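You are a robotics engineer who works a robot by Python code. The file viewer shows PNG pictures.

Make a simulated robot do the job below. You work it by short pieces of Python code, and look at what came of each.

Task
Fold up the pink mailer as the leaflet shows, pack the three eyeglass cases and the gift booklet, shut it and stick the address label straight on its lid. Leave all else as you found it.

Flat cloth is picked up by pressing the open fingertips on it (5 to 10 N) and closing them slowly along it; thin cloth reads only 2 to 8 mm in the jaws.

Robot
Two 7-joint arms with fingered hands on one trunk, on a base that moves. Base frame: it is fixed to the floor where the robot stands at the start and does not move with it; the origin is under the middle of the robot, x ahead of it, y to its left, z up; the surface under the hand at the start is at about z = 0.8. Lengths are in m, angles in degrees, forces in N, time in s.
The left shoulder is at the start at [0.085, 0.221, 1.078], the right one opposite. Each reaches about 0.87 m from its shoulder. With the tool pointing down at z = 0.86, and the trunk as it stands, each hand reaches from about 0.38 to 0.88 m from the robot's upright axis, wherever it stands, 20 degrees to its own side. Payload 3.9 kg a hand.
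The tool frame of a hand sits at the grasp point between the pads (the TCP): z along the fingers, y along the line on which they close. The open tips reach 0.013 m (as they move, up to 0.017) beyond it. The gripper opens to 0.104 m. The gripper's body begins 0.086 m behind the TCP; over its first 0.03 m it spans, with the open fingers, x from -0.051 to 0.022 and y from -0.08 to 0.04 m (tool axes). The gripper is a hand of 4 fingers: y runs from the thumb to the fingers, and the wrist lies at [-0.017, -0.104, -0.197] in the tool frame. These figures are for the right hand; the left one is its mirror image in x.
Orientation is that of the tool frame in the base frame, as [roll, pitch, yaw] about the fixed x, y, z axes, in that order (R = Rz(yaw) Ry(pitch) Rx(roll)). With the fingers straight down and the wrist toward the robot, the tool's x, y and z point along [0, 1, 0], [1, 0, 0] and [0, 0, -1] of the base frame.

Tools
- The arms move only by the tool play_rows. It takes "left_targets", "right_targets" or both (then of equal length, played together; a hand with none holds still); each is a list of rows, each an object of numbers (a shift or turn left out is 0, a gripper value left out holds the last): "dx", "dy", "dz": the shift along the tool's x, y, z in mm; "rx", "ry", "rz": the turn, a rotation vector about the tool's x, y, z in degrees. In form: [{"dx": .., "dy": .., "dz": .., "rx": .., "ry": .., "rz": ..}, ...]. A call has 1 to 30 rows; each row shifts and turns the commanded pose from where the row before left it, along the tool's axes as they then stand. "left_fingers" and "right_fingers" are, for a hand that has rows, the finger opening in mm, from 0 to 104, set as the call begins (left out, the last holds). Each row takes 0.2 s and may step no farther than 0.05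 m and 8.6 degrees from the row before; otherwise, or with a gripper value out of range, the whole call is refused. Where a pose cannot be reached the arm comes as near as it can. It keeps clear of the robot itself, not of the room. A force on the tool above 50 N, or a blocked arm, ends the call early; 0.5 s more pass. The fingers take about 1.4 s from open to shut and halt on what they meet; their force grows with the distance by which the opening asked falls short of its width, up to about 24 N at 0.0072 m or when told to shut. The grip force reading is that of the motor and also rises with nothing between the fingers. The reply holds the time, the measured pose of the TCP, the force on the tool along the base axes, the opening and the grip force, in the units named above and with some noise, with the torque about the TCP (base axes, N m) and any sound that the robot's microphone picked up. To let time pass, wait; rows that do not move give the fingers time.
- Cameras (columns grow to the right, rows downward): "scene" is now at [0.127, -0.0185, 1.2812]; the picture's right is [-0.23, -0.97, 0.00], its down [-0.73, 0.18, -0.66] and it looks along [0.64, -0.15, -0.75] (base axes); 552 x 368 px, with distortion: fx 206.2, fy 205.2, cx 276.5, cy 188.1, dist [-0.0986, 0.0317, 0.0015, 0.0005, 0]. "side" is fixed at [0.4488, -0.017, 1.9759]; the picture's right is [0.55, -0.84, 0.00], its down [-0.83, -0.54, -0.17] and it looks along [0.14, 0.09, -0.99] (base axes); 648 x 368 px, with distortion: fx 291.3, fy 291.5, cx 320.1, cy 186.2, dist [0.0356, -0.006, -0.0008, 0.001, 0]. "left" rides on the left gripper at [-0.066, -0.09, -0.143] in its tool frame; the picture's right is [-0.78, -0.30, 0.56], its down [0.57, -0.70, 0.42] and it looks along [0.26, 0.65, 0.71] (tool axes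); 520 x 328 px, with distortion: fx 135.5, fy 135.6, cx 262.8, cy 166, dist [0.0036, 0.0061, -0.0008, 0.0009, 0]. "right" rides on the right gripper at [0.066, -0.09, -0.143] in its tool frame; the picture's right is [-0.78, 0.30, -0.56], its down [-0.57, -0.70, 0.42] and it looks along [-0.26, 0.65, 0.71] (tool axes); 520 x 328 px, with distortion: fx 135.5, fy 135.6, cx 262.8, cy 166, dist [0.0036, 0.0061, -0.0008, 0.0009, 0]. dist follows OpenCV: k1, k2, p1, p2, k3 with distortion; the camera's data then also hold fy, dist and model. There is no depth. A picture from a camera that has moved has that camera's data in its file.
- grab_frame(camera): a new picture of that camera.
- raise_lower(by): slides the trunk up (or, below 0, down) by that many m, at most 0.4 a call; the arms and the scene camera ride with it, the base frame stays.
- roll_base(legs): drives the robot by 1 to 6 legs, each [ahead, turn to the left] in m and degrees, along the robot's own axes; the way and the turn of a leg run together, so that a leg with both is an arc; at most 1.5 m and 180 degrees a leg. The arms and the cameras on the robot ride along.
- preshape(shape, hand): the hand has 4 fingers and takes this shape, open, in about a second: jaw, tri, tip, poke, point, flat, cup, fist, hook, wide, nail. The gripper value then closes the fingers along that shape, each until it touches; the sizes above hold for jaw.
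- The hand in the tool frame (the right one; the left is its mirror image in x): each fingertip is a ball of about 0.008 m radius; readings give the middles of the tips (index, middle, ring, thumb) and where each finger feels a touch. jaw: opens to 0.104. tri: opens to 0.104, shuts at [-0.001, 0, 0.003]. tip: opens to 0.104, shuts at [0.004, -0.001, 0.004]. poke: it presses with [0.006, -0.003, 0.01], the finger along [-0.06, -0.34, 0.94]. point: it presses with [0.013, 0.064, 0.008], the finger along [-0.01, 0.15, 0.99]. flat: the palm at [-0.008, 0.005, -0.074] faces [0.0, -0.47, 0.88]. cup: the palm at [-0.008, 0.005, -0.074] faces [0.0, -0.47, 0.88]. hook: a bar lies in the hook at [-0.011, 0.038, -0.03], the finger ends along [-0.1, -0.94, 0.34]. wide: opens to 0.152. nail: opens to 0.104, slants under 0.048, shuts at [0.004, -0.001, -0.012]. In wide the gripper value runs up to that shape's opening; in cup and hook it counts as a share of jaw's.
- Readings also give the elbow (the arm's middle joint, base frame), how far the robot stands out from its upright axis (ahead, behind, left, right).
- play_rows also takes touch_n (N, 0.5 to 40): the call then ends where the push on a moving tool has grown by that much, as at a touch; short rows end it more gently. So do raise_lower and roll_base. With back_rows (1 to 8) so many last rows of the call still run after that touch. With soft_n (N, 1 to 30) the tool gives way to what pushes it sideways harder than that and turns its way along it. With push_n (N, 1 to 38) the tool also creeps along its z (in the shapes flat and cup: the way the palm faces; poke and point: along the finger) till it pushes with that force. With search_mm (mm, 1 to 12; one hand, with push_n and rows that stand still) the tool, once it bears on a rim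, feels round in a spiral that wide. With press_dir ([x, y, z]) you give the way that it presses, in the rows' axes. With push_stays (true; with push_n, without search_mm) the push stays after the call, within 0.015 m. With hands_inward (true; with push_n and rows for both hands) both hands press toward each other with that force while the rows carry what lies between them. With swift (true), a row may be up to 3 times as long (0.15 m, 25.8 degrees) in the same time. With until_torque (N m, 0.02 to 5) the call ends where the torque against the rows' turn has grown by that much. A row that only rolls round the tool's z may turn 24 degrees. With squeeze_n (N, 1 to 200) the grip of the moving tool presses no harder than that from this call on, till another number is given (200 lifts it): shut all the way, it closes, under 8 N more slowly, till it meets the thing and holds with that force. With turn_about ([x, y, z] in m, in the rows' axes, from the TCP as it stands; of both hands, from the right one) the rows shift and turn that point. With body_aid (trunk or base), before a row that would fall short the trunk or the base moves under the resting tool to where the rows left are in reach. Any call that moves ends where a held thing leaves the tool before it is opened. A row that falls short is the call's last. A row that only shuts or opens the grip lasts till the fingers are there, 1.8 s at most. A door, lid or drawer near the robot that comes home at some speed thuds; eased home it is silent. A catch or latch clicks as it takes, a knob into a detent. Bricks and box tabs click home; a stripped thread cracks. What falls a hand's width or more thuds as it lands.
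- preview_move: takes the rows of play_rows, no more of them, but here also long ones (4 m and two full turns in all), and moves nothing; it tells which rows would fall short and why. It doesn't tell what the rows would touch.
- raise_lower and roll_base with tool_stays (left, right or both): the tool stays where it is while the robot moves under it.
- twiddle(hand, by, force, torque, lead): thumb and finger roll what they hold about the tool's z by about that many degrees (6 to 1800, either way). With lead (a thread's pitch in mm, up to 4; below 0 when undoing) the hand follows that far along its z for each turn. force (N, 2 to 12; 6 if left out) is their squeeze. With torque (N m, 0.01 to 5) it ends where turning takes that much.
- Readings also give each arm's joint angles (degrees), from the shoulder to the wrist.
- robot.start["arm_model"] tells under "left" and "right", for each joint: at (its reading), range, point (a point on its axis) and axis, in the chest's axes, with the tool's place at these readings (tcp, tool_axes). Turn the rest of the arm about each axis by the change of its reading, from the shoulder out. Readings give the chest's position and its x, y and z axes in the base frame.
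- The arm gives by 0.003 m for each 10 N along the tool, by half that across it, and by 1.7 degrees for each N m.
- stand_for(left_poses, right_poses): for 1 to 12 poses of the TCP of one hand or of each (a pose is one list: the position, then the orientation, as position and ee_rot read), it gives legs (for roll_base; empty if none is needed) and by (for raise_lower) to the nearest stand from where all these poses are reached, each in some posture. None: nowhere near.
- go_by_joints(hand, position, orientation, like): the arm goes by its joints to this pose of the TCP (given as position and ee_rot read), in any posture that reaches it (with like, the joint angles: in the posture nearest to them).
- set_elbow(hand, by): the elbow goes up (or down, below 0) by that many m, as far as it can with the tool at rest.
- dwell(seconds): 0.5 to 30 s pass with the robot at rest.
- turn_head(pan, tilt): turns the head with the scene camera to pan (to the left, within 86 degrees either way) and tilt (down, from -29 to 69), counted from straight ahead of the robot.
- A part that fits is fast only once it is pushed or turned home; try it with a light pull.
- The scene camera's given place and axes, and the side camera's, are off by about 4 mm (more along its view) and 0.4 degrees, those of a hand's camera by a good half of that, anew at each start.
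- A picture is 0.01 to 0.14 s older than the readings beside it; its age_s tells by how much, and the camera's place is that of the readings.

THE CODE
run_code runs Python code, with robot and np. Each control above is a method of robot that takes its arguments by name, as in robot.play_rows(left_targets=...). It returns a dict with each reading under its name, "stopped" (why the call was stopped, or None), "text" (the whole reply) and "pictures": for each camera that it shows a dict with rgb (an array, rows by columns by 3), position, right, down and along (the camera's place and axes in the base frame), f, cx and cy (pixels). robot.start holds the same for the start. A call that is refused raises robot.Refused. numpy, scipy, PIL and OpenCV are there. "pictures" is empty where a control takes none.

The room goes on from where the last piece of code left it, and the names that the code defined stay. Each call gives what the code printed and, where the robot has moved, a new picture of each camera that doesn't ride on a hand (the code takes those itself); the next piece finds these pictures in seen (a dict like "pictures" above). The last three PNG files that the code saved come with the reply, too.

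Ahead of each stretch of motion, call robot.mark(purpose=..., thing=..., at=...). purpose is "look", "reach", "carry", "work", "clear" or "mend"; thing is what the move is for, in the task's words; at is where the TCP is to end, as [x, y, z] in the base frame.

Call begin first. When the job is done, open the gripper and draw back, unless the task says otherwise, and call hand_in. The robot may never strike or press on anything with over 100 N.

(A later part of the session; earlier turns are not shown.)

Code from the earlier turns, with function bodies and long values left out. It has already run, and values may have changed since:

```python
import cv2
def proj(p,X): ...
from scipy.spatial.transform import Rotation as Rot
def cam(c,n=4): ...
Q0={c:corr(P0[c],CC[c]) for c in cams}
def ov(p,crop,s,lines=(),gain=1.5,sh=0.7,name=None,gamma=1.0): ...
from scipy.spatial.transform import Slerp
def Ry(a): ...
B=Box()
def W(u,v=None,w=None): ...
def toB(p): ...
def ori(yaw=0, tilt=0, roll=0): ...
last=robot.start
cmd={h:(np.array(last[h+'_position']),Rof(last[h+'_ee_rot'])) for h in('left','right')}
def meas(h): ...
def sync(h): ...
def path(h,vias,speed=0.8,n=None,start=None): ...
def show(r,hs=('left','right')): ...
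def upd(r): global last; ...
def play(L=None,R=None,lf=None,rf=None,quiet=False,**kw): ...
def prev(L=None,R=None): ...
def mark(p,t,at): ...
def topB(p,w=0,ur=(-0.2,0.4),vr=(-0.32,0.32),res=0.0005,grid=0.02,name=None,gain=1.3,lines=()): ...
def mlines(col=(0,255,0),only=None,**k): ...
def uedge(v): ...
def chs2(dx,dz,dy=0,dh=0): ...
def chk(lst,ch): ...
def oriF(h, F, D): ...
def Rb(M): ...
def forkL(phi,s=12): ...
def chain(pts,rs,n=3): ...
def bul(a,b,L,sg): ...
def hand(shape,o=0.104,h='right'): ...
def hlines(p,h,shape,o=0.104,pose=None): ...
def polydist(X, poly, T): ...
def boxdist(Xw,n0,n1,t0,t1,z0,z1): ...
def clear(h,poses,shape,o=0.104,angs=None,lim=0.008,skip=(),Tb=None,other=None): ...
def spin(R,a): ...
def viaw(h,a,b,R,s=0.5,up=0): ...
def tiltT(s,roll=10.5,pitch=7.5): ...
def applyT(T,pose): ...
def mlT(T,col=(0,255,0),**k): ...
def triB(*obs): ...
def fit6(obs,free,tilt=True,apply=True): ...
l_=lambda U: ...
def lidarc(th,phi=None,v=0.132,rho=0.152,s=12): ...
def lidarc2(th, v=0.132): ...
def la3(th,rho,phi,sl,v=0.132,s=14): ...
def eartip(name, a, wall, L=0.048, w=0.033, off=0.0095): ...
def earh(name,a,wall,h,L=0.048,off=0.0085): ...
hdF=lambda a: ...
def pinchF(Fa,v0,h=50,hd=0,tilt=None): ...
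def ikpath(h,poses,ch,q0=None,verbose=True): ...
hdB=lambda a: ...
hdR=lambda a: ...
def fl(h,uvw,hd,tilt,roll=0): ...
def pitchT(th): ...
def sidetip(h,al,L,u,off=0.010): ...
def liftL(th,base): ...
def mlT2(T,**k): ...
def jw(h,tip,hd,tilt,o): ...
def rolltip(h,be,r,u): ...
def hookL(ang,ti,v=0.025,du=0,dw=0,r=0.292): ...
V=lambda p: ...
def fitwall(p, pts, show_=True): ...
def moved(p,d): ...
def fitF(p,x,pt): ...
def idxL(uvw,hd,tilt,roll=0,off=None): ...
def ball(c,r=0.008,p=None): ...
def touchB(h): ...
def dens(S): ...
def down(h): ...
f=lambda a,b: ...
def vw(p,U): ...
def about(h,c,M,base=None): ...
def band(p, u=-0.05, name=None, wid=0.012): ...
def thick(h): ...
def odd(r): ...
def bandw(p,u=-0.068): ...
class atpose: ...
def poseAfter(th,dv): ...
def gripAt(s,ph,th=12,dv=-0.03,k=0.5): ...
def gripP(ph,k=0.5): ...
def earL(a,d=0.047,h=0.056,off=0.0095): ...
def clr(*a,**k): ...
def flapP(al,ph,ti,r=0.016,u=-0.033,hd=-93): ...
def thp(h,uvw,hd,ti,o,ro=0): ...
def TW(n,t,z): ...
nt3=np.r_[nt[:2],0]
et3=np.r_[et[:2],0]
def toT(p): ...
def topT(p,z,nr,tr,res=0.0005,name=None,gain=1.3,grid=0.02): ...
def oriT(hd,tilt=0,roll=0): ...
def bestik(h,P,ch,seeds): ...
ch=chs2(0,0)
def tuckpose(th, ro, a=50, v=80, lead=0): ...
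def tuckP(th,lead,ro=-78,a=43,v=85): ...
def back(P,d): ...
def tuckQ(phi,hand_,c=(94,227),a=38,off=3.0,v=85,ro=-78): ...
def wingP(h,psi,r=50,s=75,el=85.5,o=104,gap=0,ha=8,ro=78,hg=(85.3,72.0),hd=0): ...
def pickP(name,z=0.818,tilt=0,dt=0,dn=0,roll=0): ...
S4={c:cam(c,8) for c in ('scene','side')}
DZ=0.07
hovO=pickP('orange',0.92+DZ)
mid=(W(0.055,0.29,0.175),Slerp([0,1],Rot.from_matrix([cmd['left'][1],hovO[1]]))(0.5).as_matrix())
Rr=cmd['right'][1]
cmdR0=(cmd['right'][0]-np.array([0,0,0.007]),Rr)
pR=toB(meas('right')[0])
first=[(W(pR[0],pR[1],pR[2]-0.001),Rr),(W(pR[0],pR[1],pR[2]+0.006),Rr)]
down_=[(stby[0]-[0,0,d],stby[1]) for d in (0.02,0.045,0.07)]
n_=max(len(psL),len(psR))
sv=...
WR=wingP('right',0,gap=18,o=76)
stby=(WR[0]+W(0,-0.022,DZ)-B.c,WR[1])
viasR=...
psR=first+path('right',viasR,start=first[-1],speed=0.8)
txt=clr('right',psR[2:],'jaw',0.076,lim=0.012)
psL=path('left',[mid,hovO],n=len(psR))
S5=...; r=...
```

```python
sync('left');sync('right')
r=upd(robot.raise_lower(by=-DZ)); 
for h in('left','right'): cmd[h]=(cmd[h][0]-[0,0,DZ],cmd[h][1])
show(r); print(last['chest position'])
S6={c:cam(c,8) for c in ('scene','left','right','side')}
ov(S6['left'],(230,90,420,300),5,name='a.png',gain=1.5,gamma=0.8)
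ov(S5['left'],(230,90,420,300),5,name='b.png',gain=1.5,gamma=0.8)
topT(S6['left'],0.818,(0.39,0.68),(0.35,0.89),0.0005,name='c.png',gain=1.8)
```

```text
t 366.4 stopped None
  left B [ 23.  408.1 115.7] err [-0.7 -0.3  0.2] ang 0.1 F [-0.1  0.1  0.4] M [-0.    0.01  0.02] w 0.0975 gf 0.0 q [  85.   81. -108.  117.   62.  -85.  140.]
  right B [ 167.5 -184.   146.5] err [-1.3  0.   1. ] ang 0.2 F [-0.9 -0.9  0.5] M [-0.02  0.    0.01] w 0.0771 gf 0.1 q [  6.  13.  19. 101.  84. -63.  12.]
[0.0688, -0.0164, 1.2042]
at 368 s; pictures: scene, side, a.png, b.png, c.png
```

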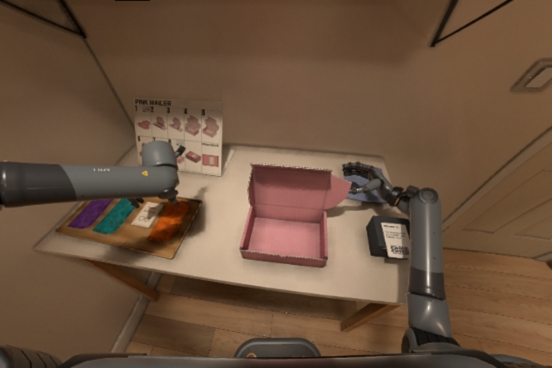

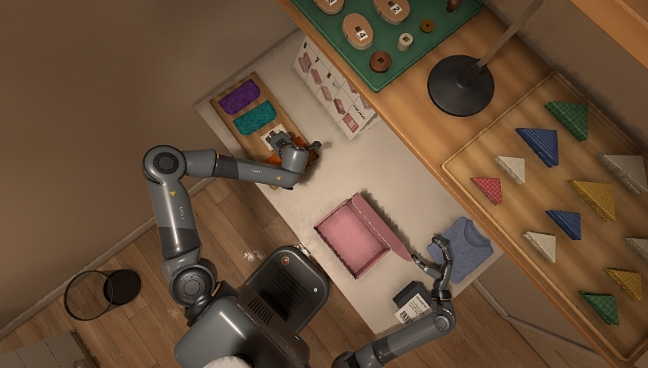

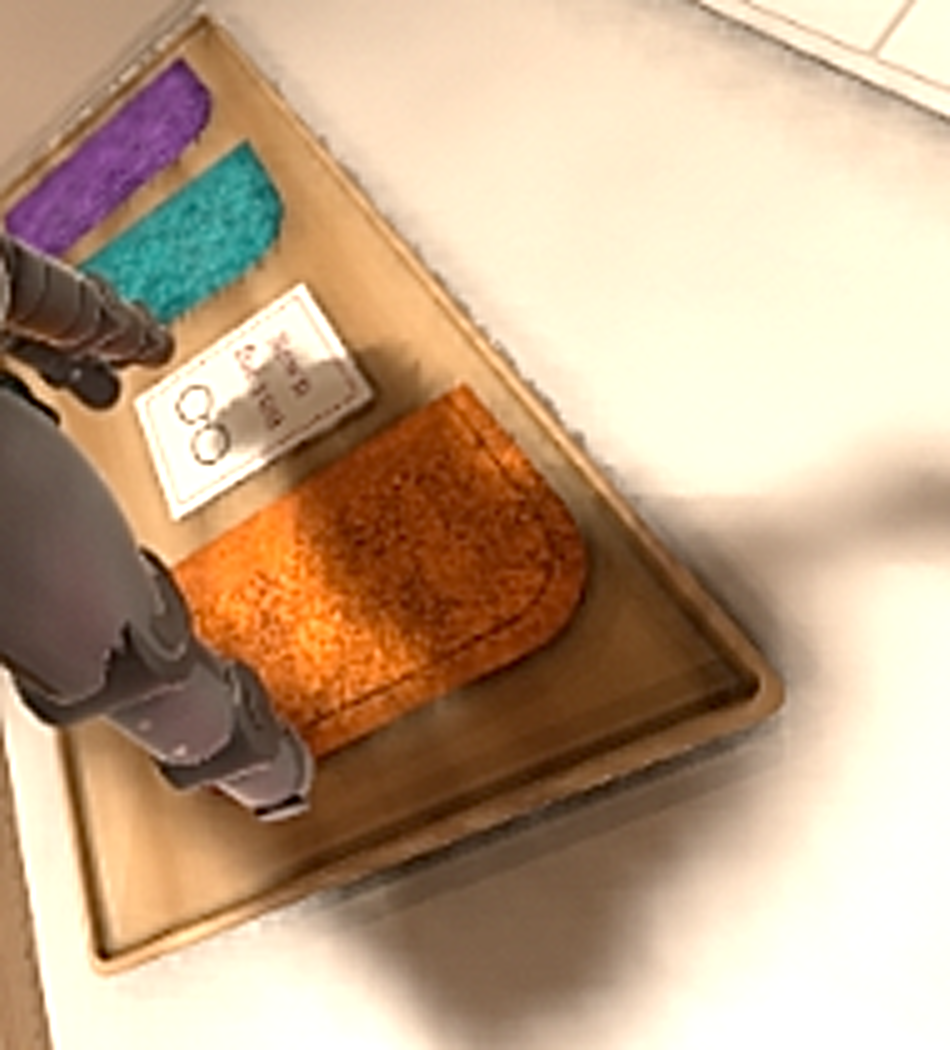

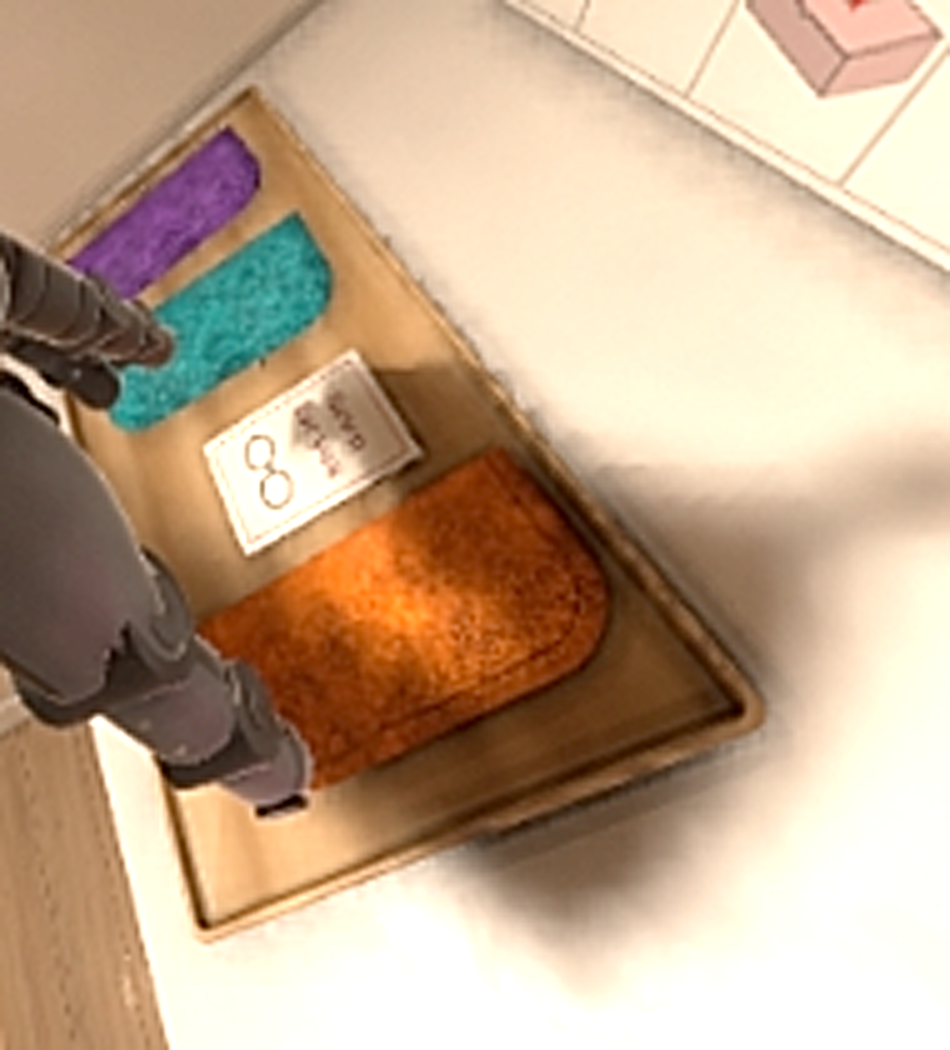

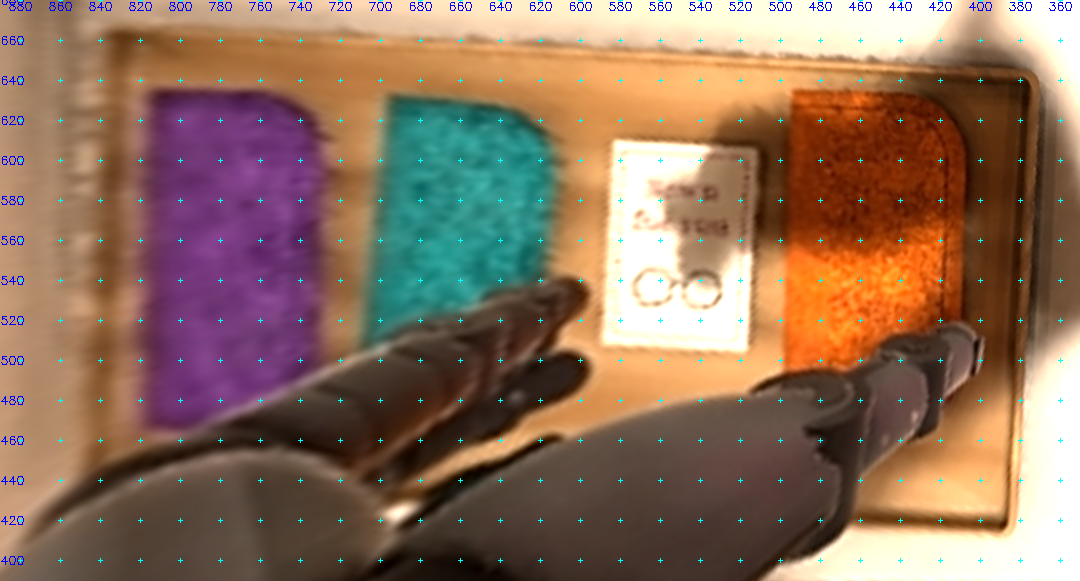

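```python
def orth(p,z,nr,tr,res=0.001,ch=None):
    ns=np.arange(nr[1],nr[0],-res);ts=np.arange(tr[1],tr[0],-res)
    N_,T_=np.meshgrid(ns,ts,indexing='ij');X=N_[...,None]*nt3+T_[...,None]*et3+[0,0,z]
    uv=proj(p,X).astype(np.float32);g=p['rgb'].astype(np.float32).sum(2)
    return np.log(cv2.remap(g,uv[...,0],uv[...,1],cv2.INTER_CUBIC).clip(1))
def bp(im,s1,s2): return cv2.GaussianBlur(im,(0,0),s1)-cv2.GaussianBlur(im,(0,0),s2)
def sweep(p1,p2,n0,t0,hn,ht,s1=1.5,s2=5,zs=np.arange(0.796,0.845,0.001),pad=0.012):
    out=[];k=int(pad*1000)
    for z in zs:
        a=bp(orth(p1,z,(n0-hn-pad,n0+hn+pad),(t0-ht-pad,t0+ht+pad)),s1,s2)[k:-k,k:-k];b=bp(orth(p2,z,(n0-hn-pad,n0+hn+pad),(t0-ht-pad,t0+ht+pad)),s1,s2)[k:-k,k:-k]
        out.append(np.corrcoef(a.ravel(),b.ravel())[0,1])
    i=int(np.argmax(out));return round(float(zs[i]),3),round(out[i],2)
sd=cam('side',24); lf_=cam('left',16); sc=cam('scene',16)
for nm,(n0,t0,hn,ht) in {'teal mid':(0.575,0.662,0.03,0.018),'purple mid':(0.55,0.78,0.05,0.018),'purple R':(0.55,0.757,0.05,0.008),'purple L':(0.55,0.803,0.05,0.008),'book print':(0.555,0.55,0.035,0.022)}.items():
    print(nm,'L6-side',sweep(lf_,sd,n0,t0,hn,ht),'L5-side',sweep(S5['left'],sd,n0,t0,hn,ht),'L5-L6',sweep(S5['left'],lf_,n0,t0,hn,ht),'L6-scene',sweep(lf_,sc,n0,t0,hn,ht),'side-scene',sweep(sd,sc,n0,t0,hn,ht),'side-scene4',sweep(sd,S4['scene'],n0,t0,hn,ht))
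for nm,(n0,t0,hn,ht) in {'or mid':(0.575,0.455,0.025,0.015),'or L':(0.575,0.48,0.025,0.006),'or R':(0.575,0.42,0.025,0.006),'or far':(0.62,0.46,0.006,0.02)}.items():
    print(nm,'L5-L6',sweep(S5['left'],lf_,n0,t0,hn,ht,1,3),'L6-side',sweep(lf_,Q0['side'],n0,t0,hn,ht),'L6-scene',sweep(lf_,sc,n0,t0,hn,ht))
ov(lf_,(225,95,310,165),12,name='a.png',gain=1.3,gamma=0.9)
ov(sc,(50,180,210,260),7,name='b.png',gain=1.6,gamma=0.9)
ov(lf_,(255,140,400,270),8,name='c.png',gain=1.5,gamma=0.7)
```

```text
teal mid L6-side (0.817, np.float64(0.63)) L5-side (0.815, np.float64(0.52)) L5-L6 (0.817, np.float64(0.92)) L6-scene (0.817, np.float64(0.38)) side-scene (0.824, np.float64(0.39)) side-scene4 (0.825, np.float64(0.75))
purple mid L6-side (0.816, np.float64(0.78)) L5-side (0.816, np.float64(0.68)) L5-L6 (0.817, np.float64(0.89)) L6-scene (0.814, np.float64(0.42)) side-scene (0.823, np.float64(0.44)) side-scene4 (0.826, np.float64(0.8))
purple R L6-side (0.816, np.float64(0.73)) L5-side (0.816, np.float64(0.65)) L5-L6 (0.816, np.float64(0.84)) L6-scene (0.798, np.float64(0.5)) side-scene (0.823, np.float64(0.69)) side-scene4 (0.827, np.float64(0.76))
purple L L6-side (0.815, np.float64(0.78)) L5-side (0.815, np.float64(0.72)) L5-L6 (0.812, np.float64(0.91)) L6-scene (0.844, np.float64(0.43)) side-scene (0.843, np.float64(0.36)) side-scene4 (0.822, np.float64(0.71))
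book print L6-side (0.819, np.float64(0.13)) L5-side (0.796, np.float64(0.14)) L5-L6 (0.819, np.float64(0.61)) L6-scene (0.813, np.float64(0.71)) side-scene (0.844, np.float64(0.02)) side-scene4 (0.81, np.float64(0.14))
or mid L5-L6 (0.823, np.float64(0.69)) L6-side (0.808, np.float64(0.56)) L6-scene (0.816, np.float64(0.56))
or L L5-L6 (0.815, np.float64(0.69)) L6-side (0.841, np.float64(0.73)) L6-scene (0.842, np.float64(0.47))
or R L5-L6 (0.822, np.float64(0.9)) L6-side (0.818, np.float64(0.32)) L6-scene (0.817, np.float64(0.54))
or far L5-L6 (0.819, np.float64(0.86)) L6-side (0.8, np.float64(0.56)) L6-scene (0.796, np.float64(0.24))
at 374 s; pictures: a.png, b.png, c.png
```

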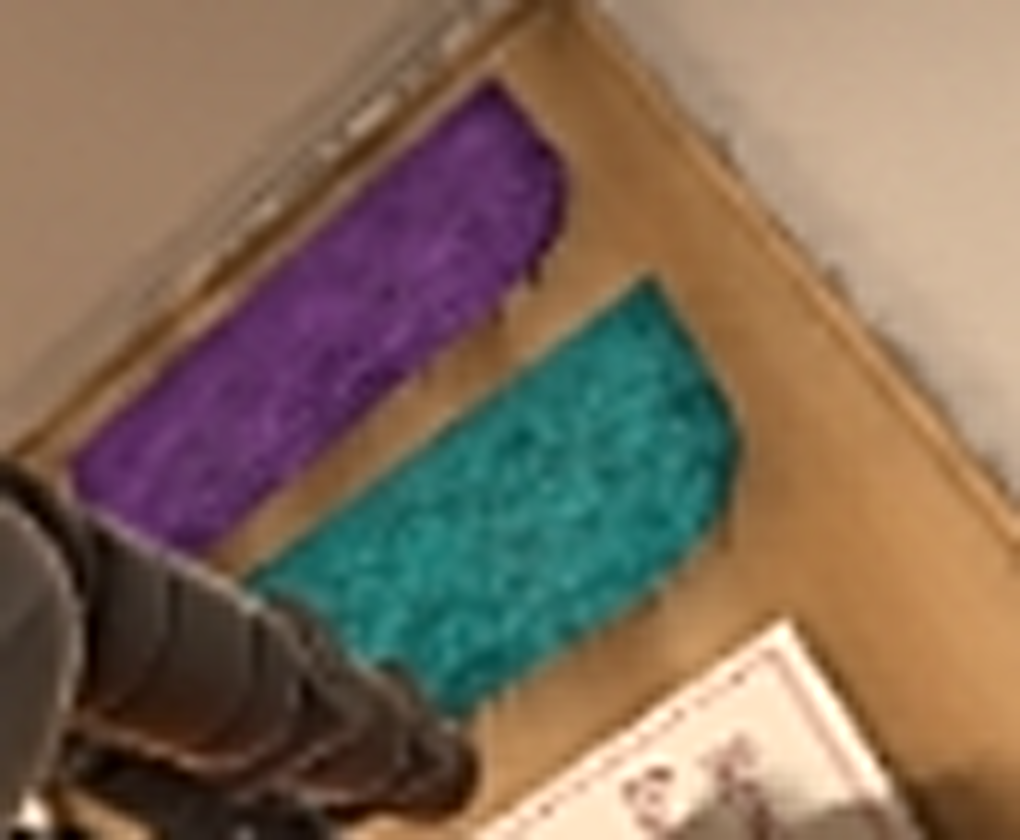

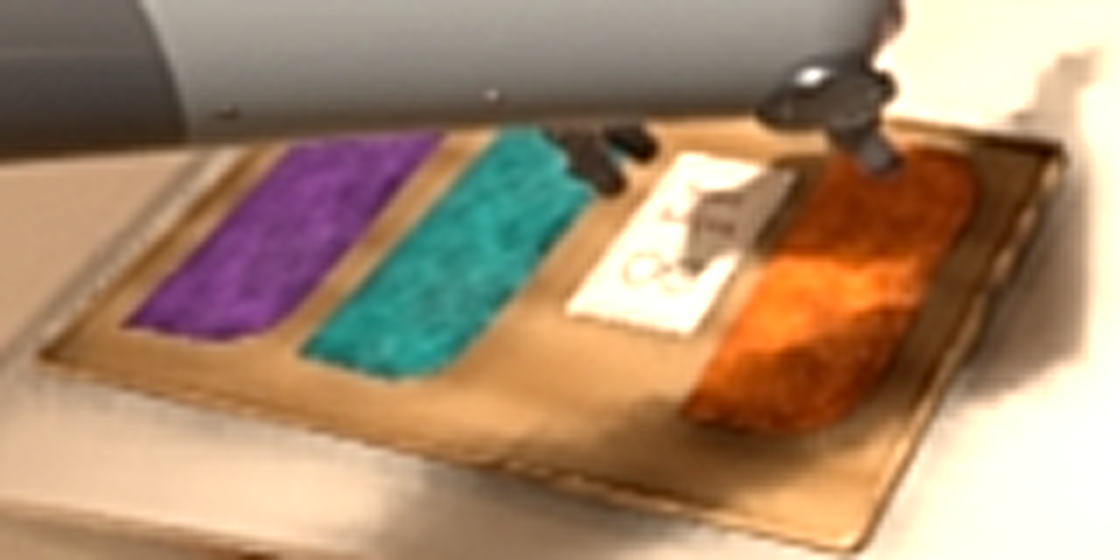

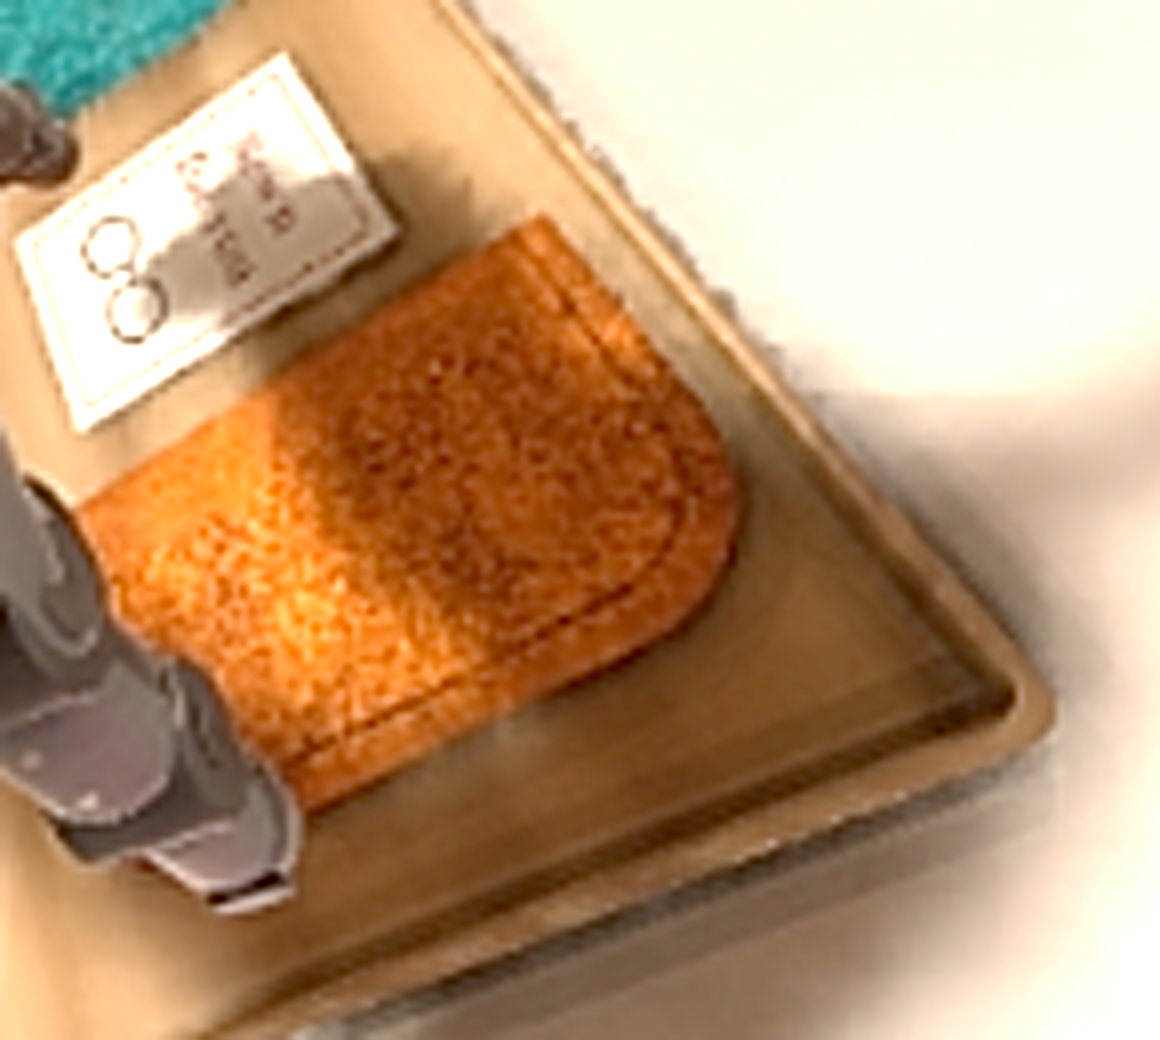

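```python
print(np.array(last['left_fingertips'])*1000,last['left_grip_width']); print(np.array(last['right_fingertips'])*1000,last['right_grip_width'])
# tray floor by texture / rim by edges
for nm,(n0,t0,hn,ht) in {'floor teal-book':(0.625,0.56,0.012,0.03),'floor near':(0.46,0.57,0.02,0.025),'floor R':(0.56,0.395,0.05,0.006),'book far':(0.60,0.55,0.012,0.03),'glasses':(0.533,0.552,0.012,0.026)}.items():
    print(nm,'L5-L6',sweep(S5['left'],lf_,n0,t0,hn,ht,1,3),'L6-side',sweep(lf_,Q0['side'],n0,t0,hn,ht),'L6-scene',sweep(lf_,sc,n0,t0,hn,ht))
topT(lf_,0.812,(0.44,0.66),(0.36,0.62),0.00025,name='a.png',gain=1.6,grid=0.01)
```

```text
[[-11.7  59.1   3.1]
 [ 10.5  59.5   4.5]
 [ 34.8  59.1  -0.1]
 [  0.4 -59.8   0.5]] 0.0975
[[ 11.8  45.2   3.2]
 [-10.1  46.1   3.5]
 [-34.3  46.3  -0.6]
 [  0.  -47.1   2.7]] 0.0771
floor teal-book L5-L6 (0.837, np.float64(0.65)) L6-side (0.809, np.float64(0.86)) L6-scene (0.812, np.float64(0.52))
floor near L5-L6 (0.817, np.float64(0.02)) L6-side (0.798, np.float64(0.17)) L6-scene (0.816, np.float64(0.08))
floor R L5-L6 (0.804, np.float64(0.69)) L6-side (0.803, np.float64(0.21)) L6-scene (0.807, np.float64(0.32))
book far L5-L6 (0.821, np.float64(0.79)) L6-side (0.805, np.float64(0.89)) L6-scene (0.814, np.float64(0.79))
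glasses L5-L6 (0.817, np.float64(0.74)) L6-side (0.811, np.float64(0.48)) L6-scene (0.812, np.float64(0.71))
at 374 s; pictures: a.png
```

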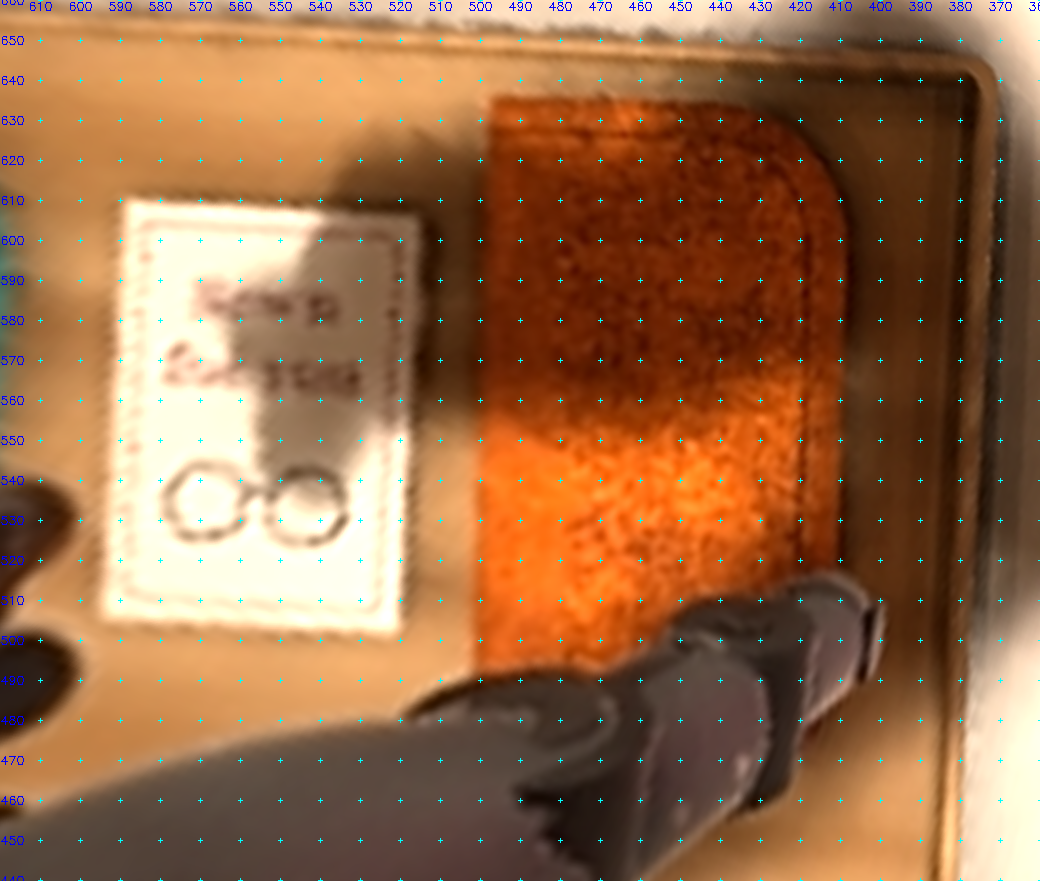

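```python
r=upd(robot.preshape(shape='tri',hand='left'))
show(r,('left',)); print(np.array(last['left_fingertips'])*1000)
```

```text
t 377.3 stopped None
  left B [ 23.3 408.8 115.3] err [-0.3  0.4 -0.2] ang 0.1 F [1.1 1.4 0.9] M [0.01 0.   0.  ] w 0.0975 gf 0.2 q [  85.   81. -108.  117.   62.  -84.  140.]
[[-11.7  59.1   3.1]
 [ 10.5  59.5   4.5]
 [ 29.7  -6.6 -50.3]
 [  0.4 -59.8   0.5]]
at 377 s; pictures: scene, side
```

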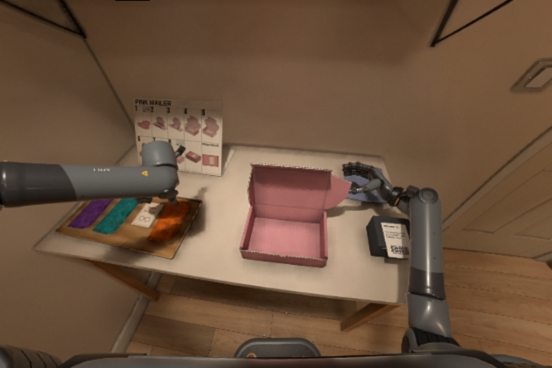

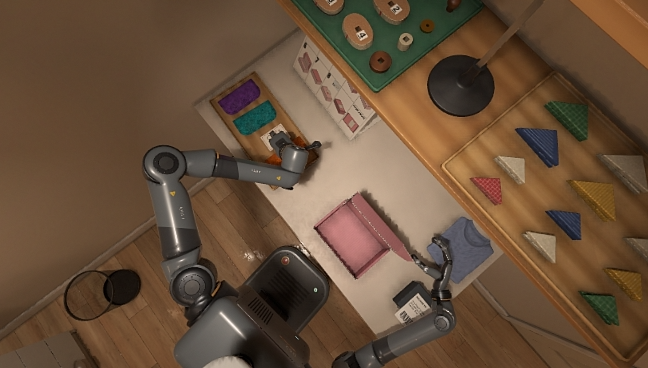

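```python
def tipsT(h):
    p,R=meas(h); return toT(p+np.array(last[h+'_fingertips'])@R.T)*1000
def touchT(h):
    tb=touchB(h)
    return None if tb is None else [None if x is None else np.round(toT(W(x/1000))*1000,1).tolist() for x in tb]
def gR(hd): return oriT(hd,1.5,-3.3)
T98=np.array([[-11.7,56.4,3.1],[10.5,56.8,4.3],[0.4,-57.2,1.0]])/1000
R_=gR(88.2); print(np.round(toT(T98@R_.T)*1000,1))
def gP(n_,tf,zt,hd,T=T98):
    # fingers' mean centre at (n_,tf,zt)
    R=gR(hd); return (TW(n_,tf,zt)-R@T[:2].mean(0),R)
G=gP(0.549,0.508,0.8145,88.2); print(np.round(toT(G[0]),4))
above=(G[0]+[0,0,0.022],G[1])
ps=path('left',[above],n=5)
r=prev(L=ps)
r=play(L=ps,lf=98)
print(np.round(tipsT('left'),1)); print(np.array(last['left_fingertips'])*1000)
l7=cam('left',10)
ov(l7,(200,80,420,300),5,name='b.png',gain=1.5,gamma=0.8)
topT(l7,0.812,(0.44,0.66),(0.36,0.62),0.00025,name='a.png',gain=1.6,grid=0.01)
```

```text
[[ 13.5  56.1  -0.9]
 [ -8.5  57.2  -3.4]
 [ -2.1 -57.1  -2.5]]
[0.5465 0.4514 0.8167]
every row is in reach
left fingertips at the last pose, as now bent (base frame): [[0.688, 0.318, 0.837], [0.667, 0.326, 0.835], [0.623, 0.27, 0.889], [0.637, 0.21, 0.836]]
t 381.3 stopped None
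  left B [ 21.5 406.3  35.9] err [0.1 0.3 0.2] ang 0.3 F [-0.3 -0.1  0. ] M [0.   0.02 0.04] w 0.0973 gf 0.0 q [  77.   74. -112.  112.   51.  -78.  151.]
  right B [ 167.4 -184.   146.1] err [-1.4  0.1  0.6] ang 0.2 F [ 0.   0.9 -0.2] M [-0.02  0.03  0.  ] w 0.0771 gf 0.2 q [  5.  12.  19. 101.  84. -63.  12.]
  > left joints allow a turn about the tool's z of: [360.0, -40.0]
[[560.5 507.2 836.9]
 [537.8 509.3 835.7]
 [513.3 443.6 889.1]
 [545.2 393.4 834.8]]
[[-11.8  55.9   4.3]
 [ 11.   57.2   4.1]
 [ 29.9  -7.7 -52.4]
 [ -0.3 -58.4   2.5]]
at 381 s; pictures: scene, side, b.png, a.png
```

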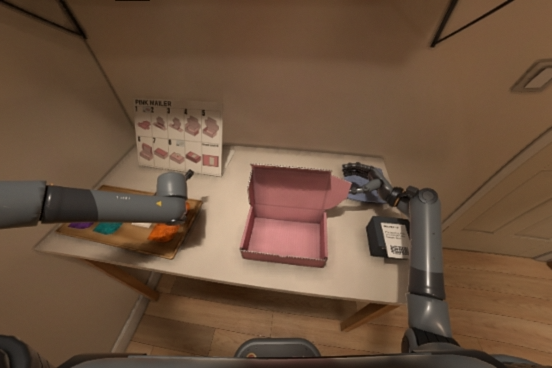

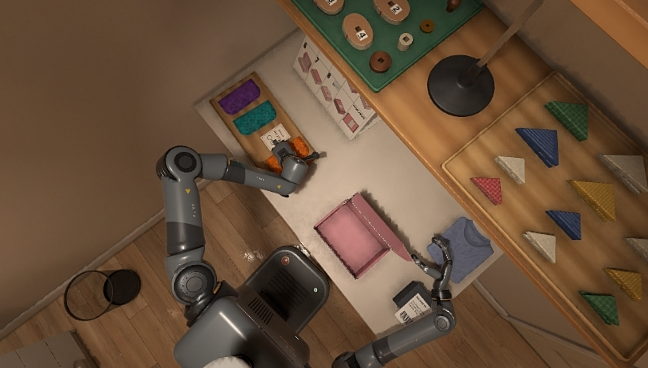

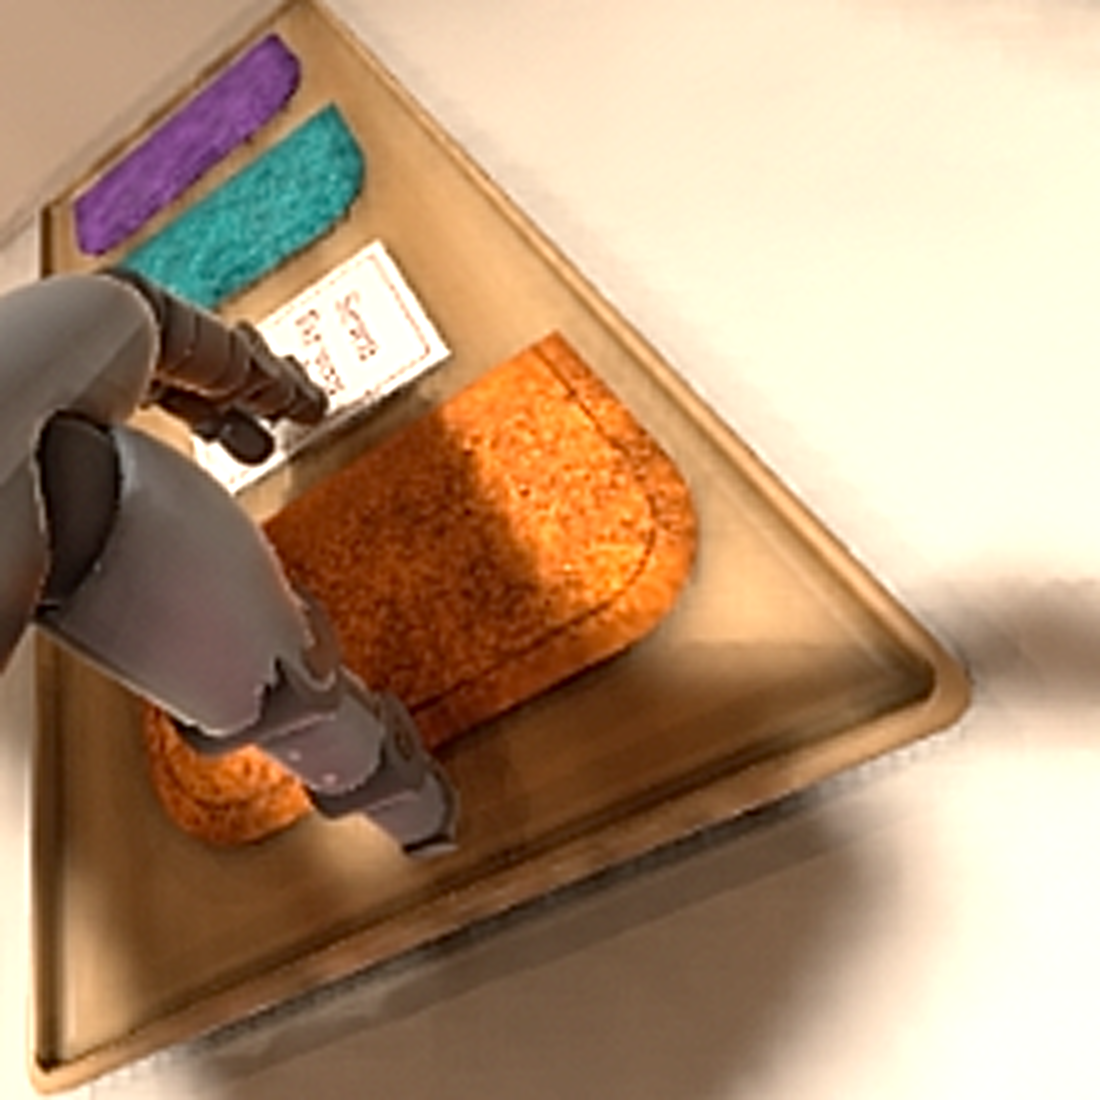

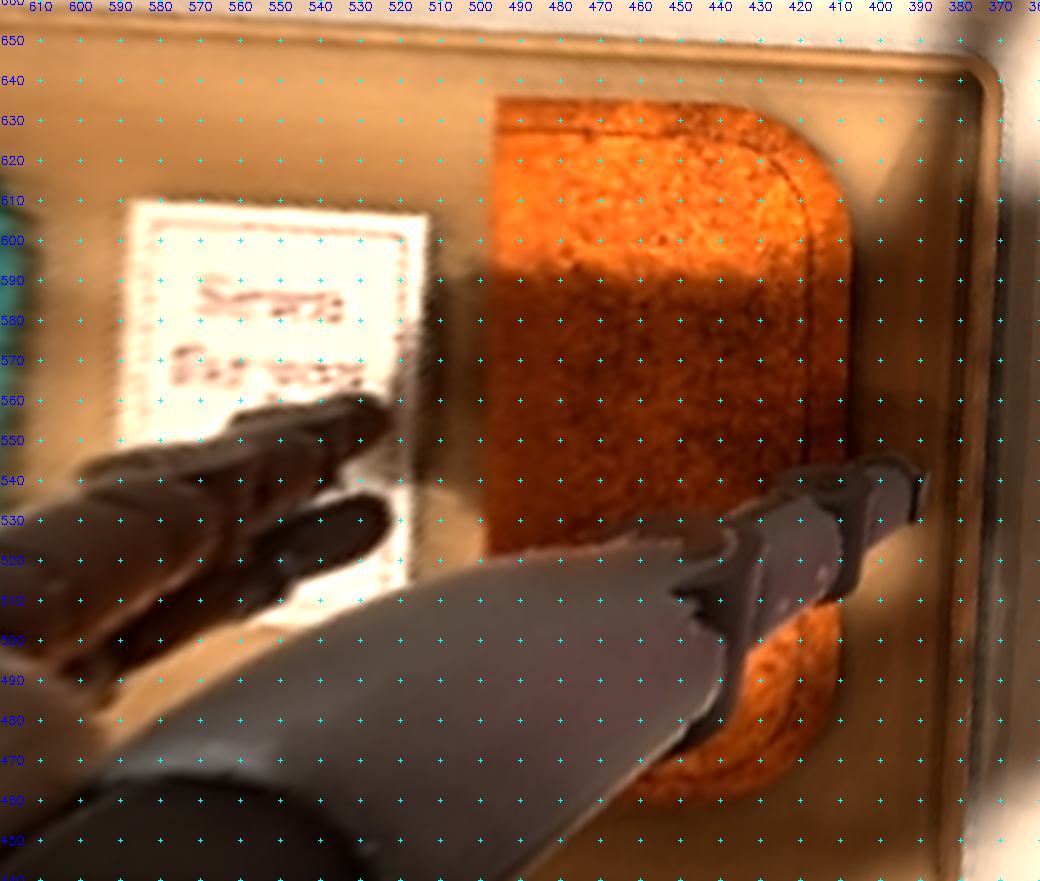

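```python
G=gP(0.549,0.5068,0.8145,88.2)
ps=[(G[0]+[0,0,d],G[1]) for d in (0.017,0.012,0.007,0.003,0.0,-0.002,-0.004,-0.006)]
r=play(L=ps,touch_n=2.0)
print(np.round(tipsT('left'),1)); print(touchT('left'))
l8=cam('left',8)
ov(l8,(200,80,420,300),5,name='b.png',gain=1.5,gamma=0.8)
```

```text
t 383.1 stopped stopped in row 7 (left hand): the force on the tool changed by as much as was asked; the commanded pose now lies on the row's line, as far along as the tool got
  left B [ 22.6 404.6  13.8] err [ 1.2 -0.2  6.1] ang 0.3 F [ 0.8  0.4 -0.1] M [-0.   -0.02  0.  ] w 0.0973 gf 0.1 q [  74.   72. -112.  110.   50.  -77.  152.]
  right B [ 167.4 -183.9  146.1] err [-1.4  0.2  0.6] ang 0.2 F [ 0.3  0.1 -0.7] M [-0.01 -0.    0.01] w 0.0771 gf 0.0 q [  5.  12.  19. 101.  84. -63.  12.]
  > left joints allow a turn about the tool's z of: [360.0, -40.0]
  > stopped in row 7 (left hand): the force on the tool changed by as much as was asked; the commanded pose now lies on the row's line, as far along as the tool got
[[561.5 505.6 814.8]
 [538.6 507.3 815.1]
 [514.3 442.  867. ]
 [546.2 391.7 812.7]]
None
at 383 s; pictures: scene, side, b.png
```

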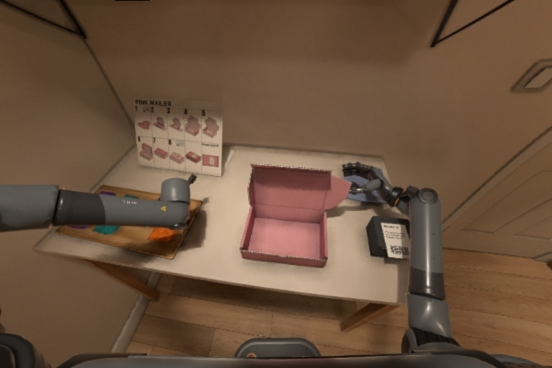

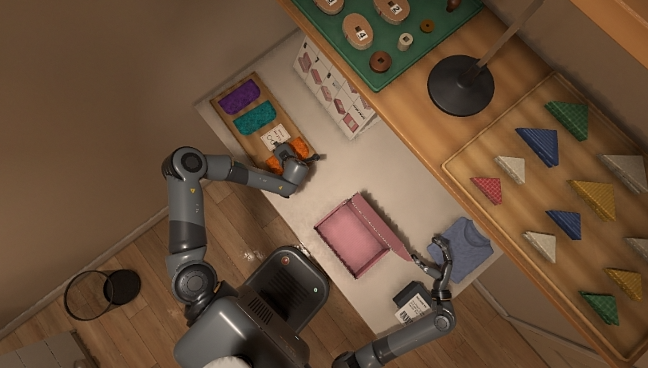

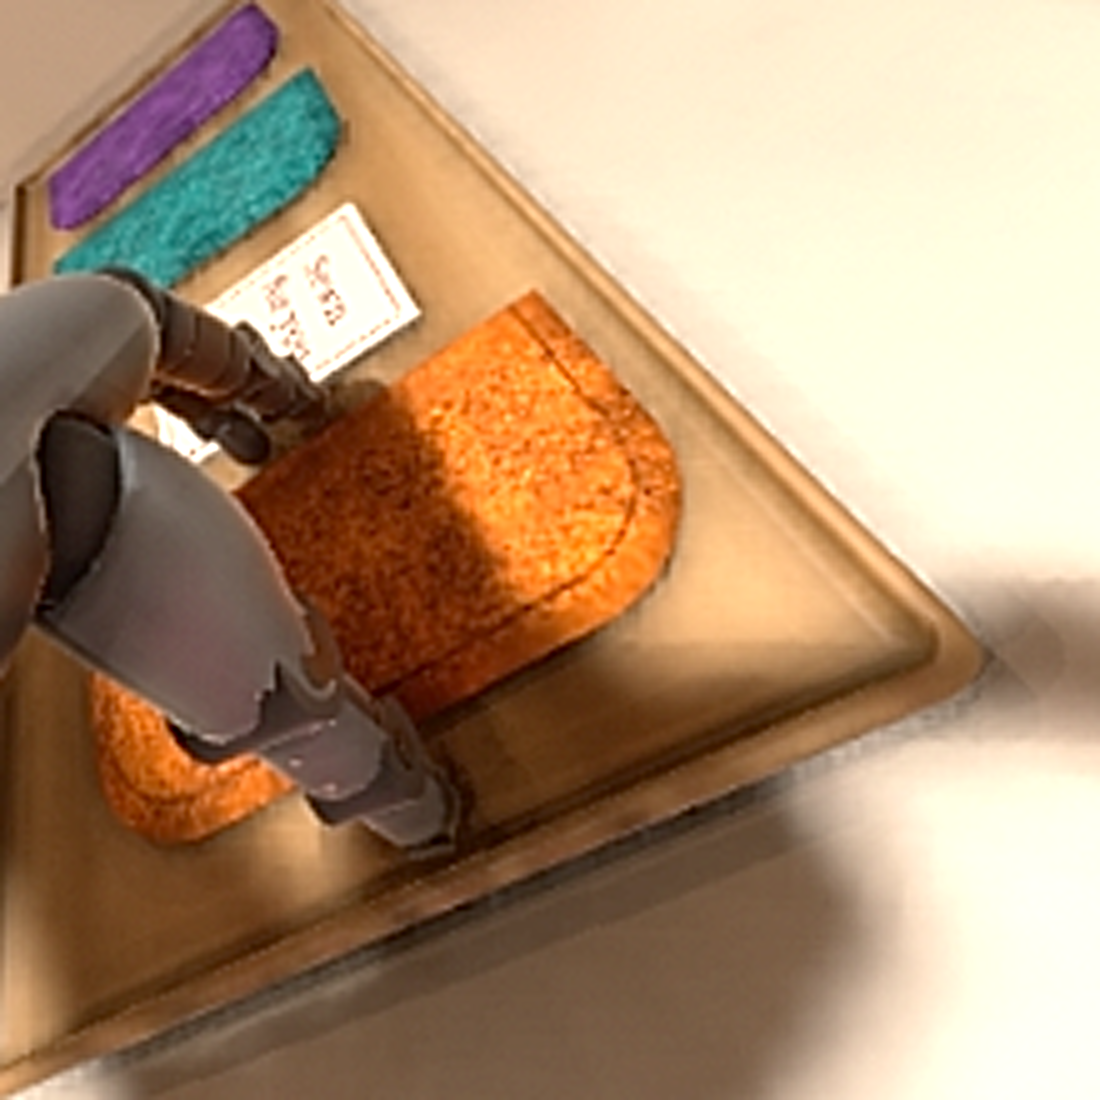

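```python
def gR(hd): return oriT(hd,0.5,-3.0)
T98=np.array([[-11.8,56.0,4.0],[11.0,57.0,4.2],[0.0,-58.0,2.6]])/1000
pm,Rm=meas('left')
th=pm+Rm@T98[2]
R_=gR(88.2); G=(th-R_@T98[2]+TW(0,0.001,0.0002),R_)
print(np.round(toT(G[0]+T98@R_.T)*1000,1))
r=play(L=[G]*5,lf=60,squeeze_n=9)
print(np.round(tipsT('left'),1)); print(touchT('left'))
l8=cam('left',8)
ov(l8,(200,80,420,300),5,name='b.png',gain=1.5,gamma=0.8)
```

```text
[[561.3 506.7 813. ]
 [538.6 508.4 811.6]
 [545.9 393.1 812.8]]
t 384.6 stopped None
  left B [ 20.1 407.4  14.5] err [-2.4  1.7  1.6] ang 0.3 F [-0.3 -0.5  1.9] M [0.12 0.01 0.03] w 0.0856 gf 9.2 q [  74.   72. -112.  110.   51.  -76.  151.]
  right B [ 167.2 -184.3  146.2] err [-1.6 -0.2  0.7] ang 0.2 F [-0.2 -0.1  0. ] M [ 0.02  0.02 -0.02] w 0.0771 gf 0.0 q [  5.  12.  19. 101.  84. -63.  12.]
  > left_mean force: [-0.38, 0.16, 2.71]
  > left_touch: [[-0.0106, 0.045, 0.0052], [0.0122, 0.047, 0.0072], -, [-0.0001, -0.0456, 0.0029]]
  > right_mean force: [-0.11, -0.22, 0.01]
  > left joints allow a turn about the tool's z of: [360.0, -40.0]
[[557.3 502.4 814.8]
 [536.3 503.6 814.5]
 [510.9 446.4 875.7]
 [543.1 400.3 813.7]]
[[557.5, 497.5, 813.4], [535.0, 500.2, 810.2], None, [544.0, 407.2, 814.1]]
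at 385 s; pictures: scene, side, b.png
```

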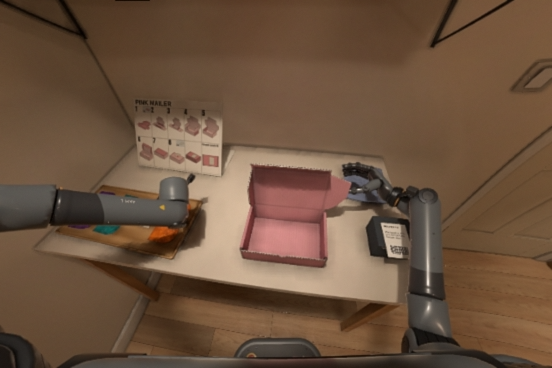

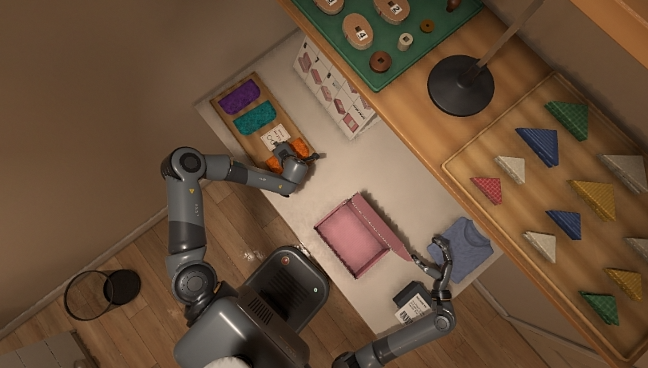

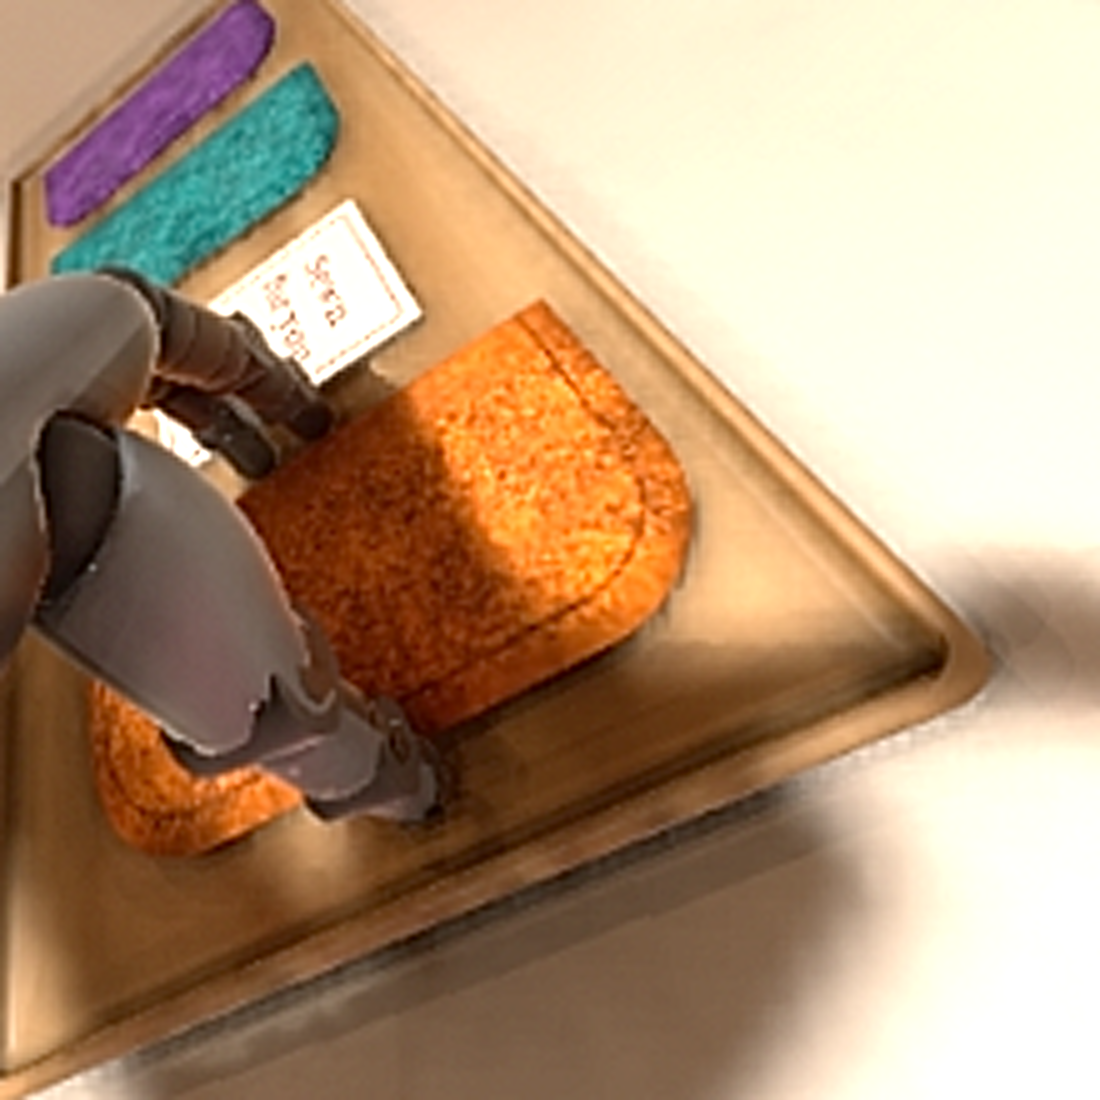

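```python
sd=cam('side',12); sc=cam('scene',12); rc=cam('right',8)
topB(sd,0.073,(-0.11,0.12),(-0.15,0.15),0.0003,name='a.png')
topB(sc,0.073,(-0.11,0.12),(-0.15,0.15),0.0003,name='b.png')
topB(sc,0.0,(-0.11,0.12),(-0.15,0.15),0.0003,name='c.png')
```

```text
at 385 s; pictures: a.png, b.png, c.png
```

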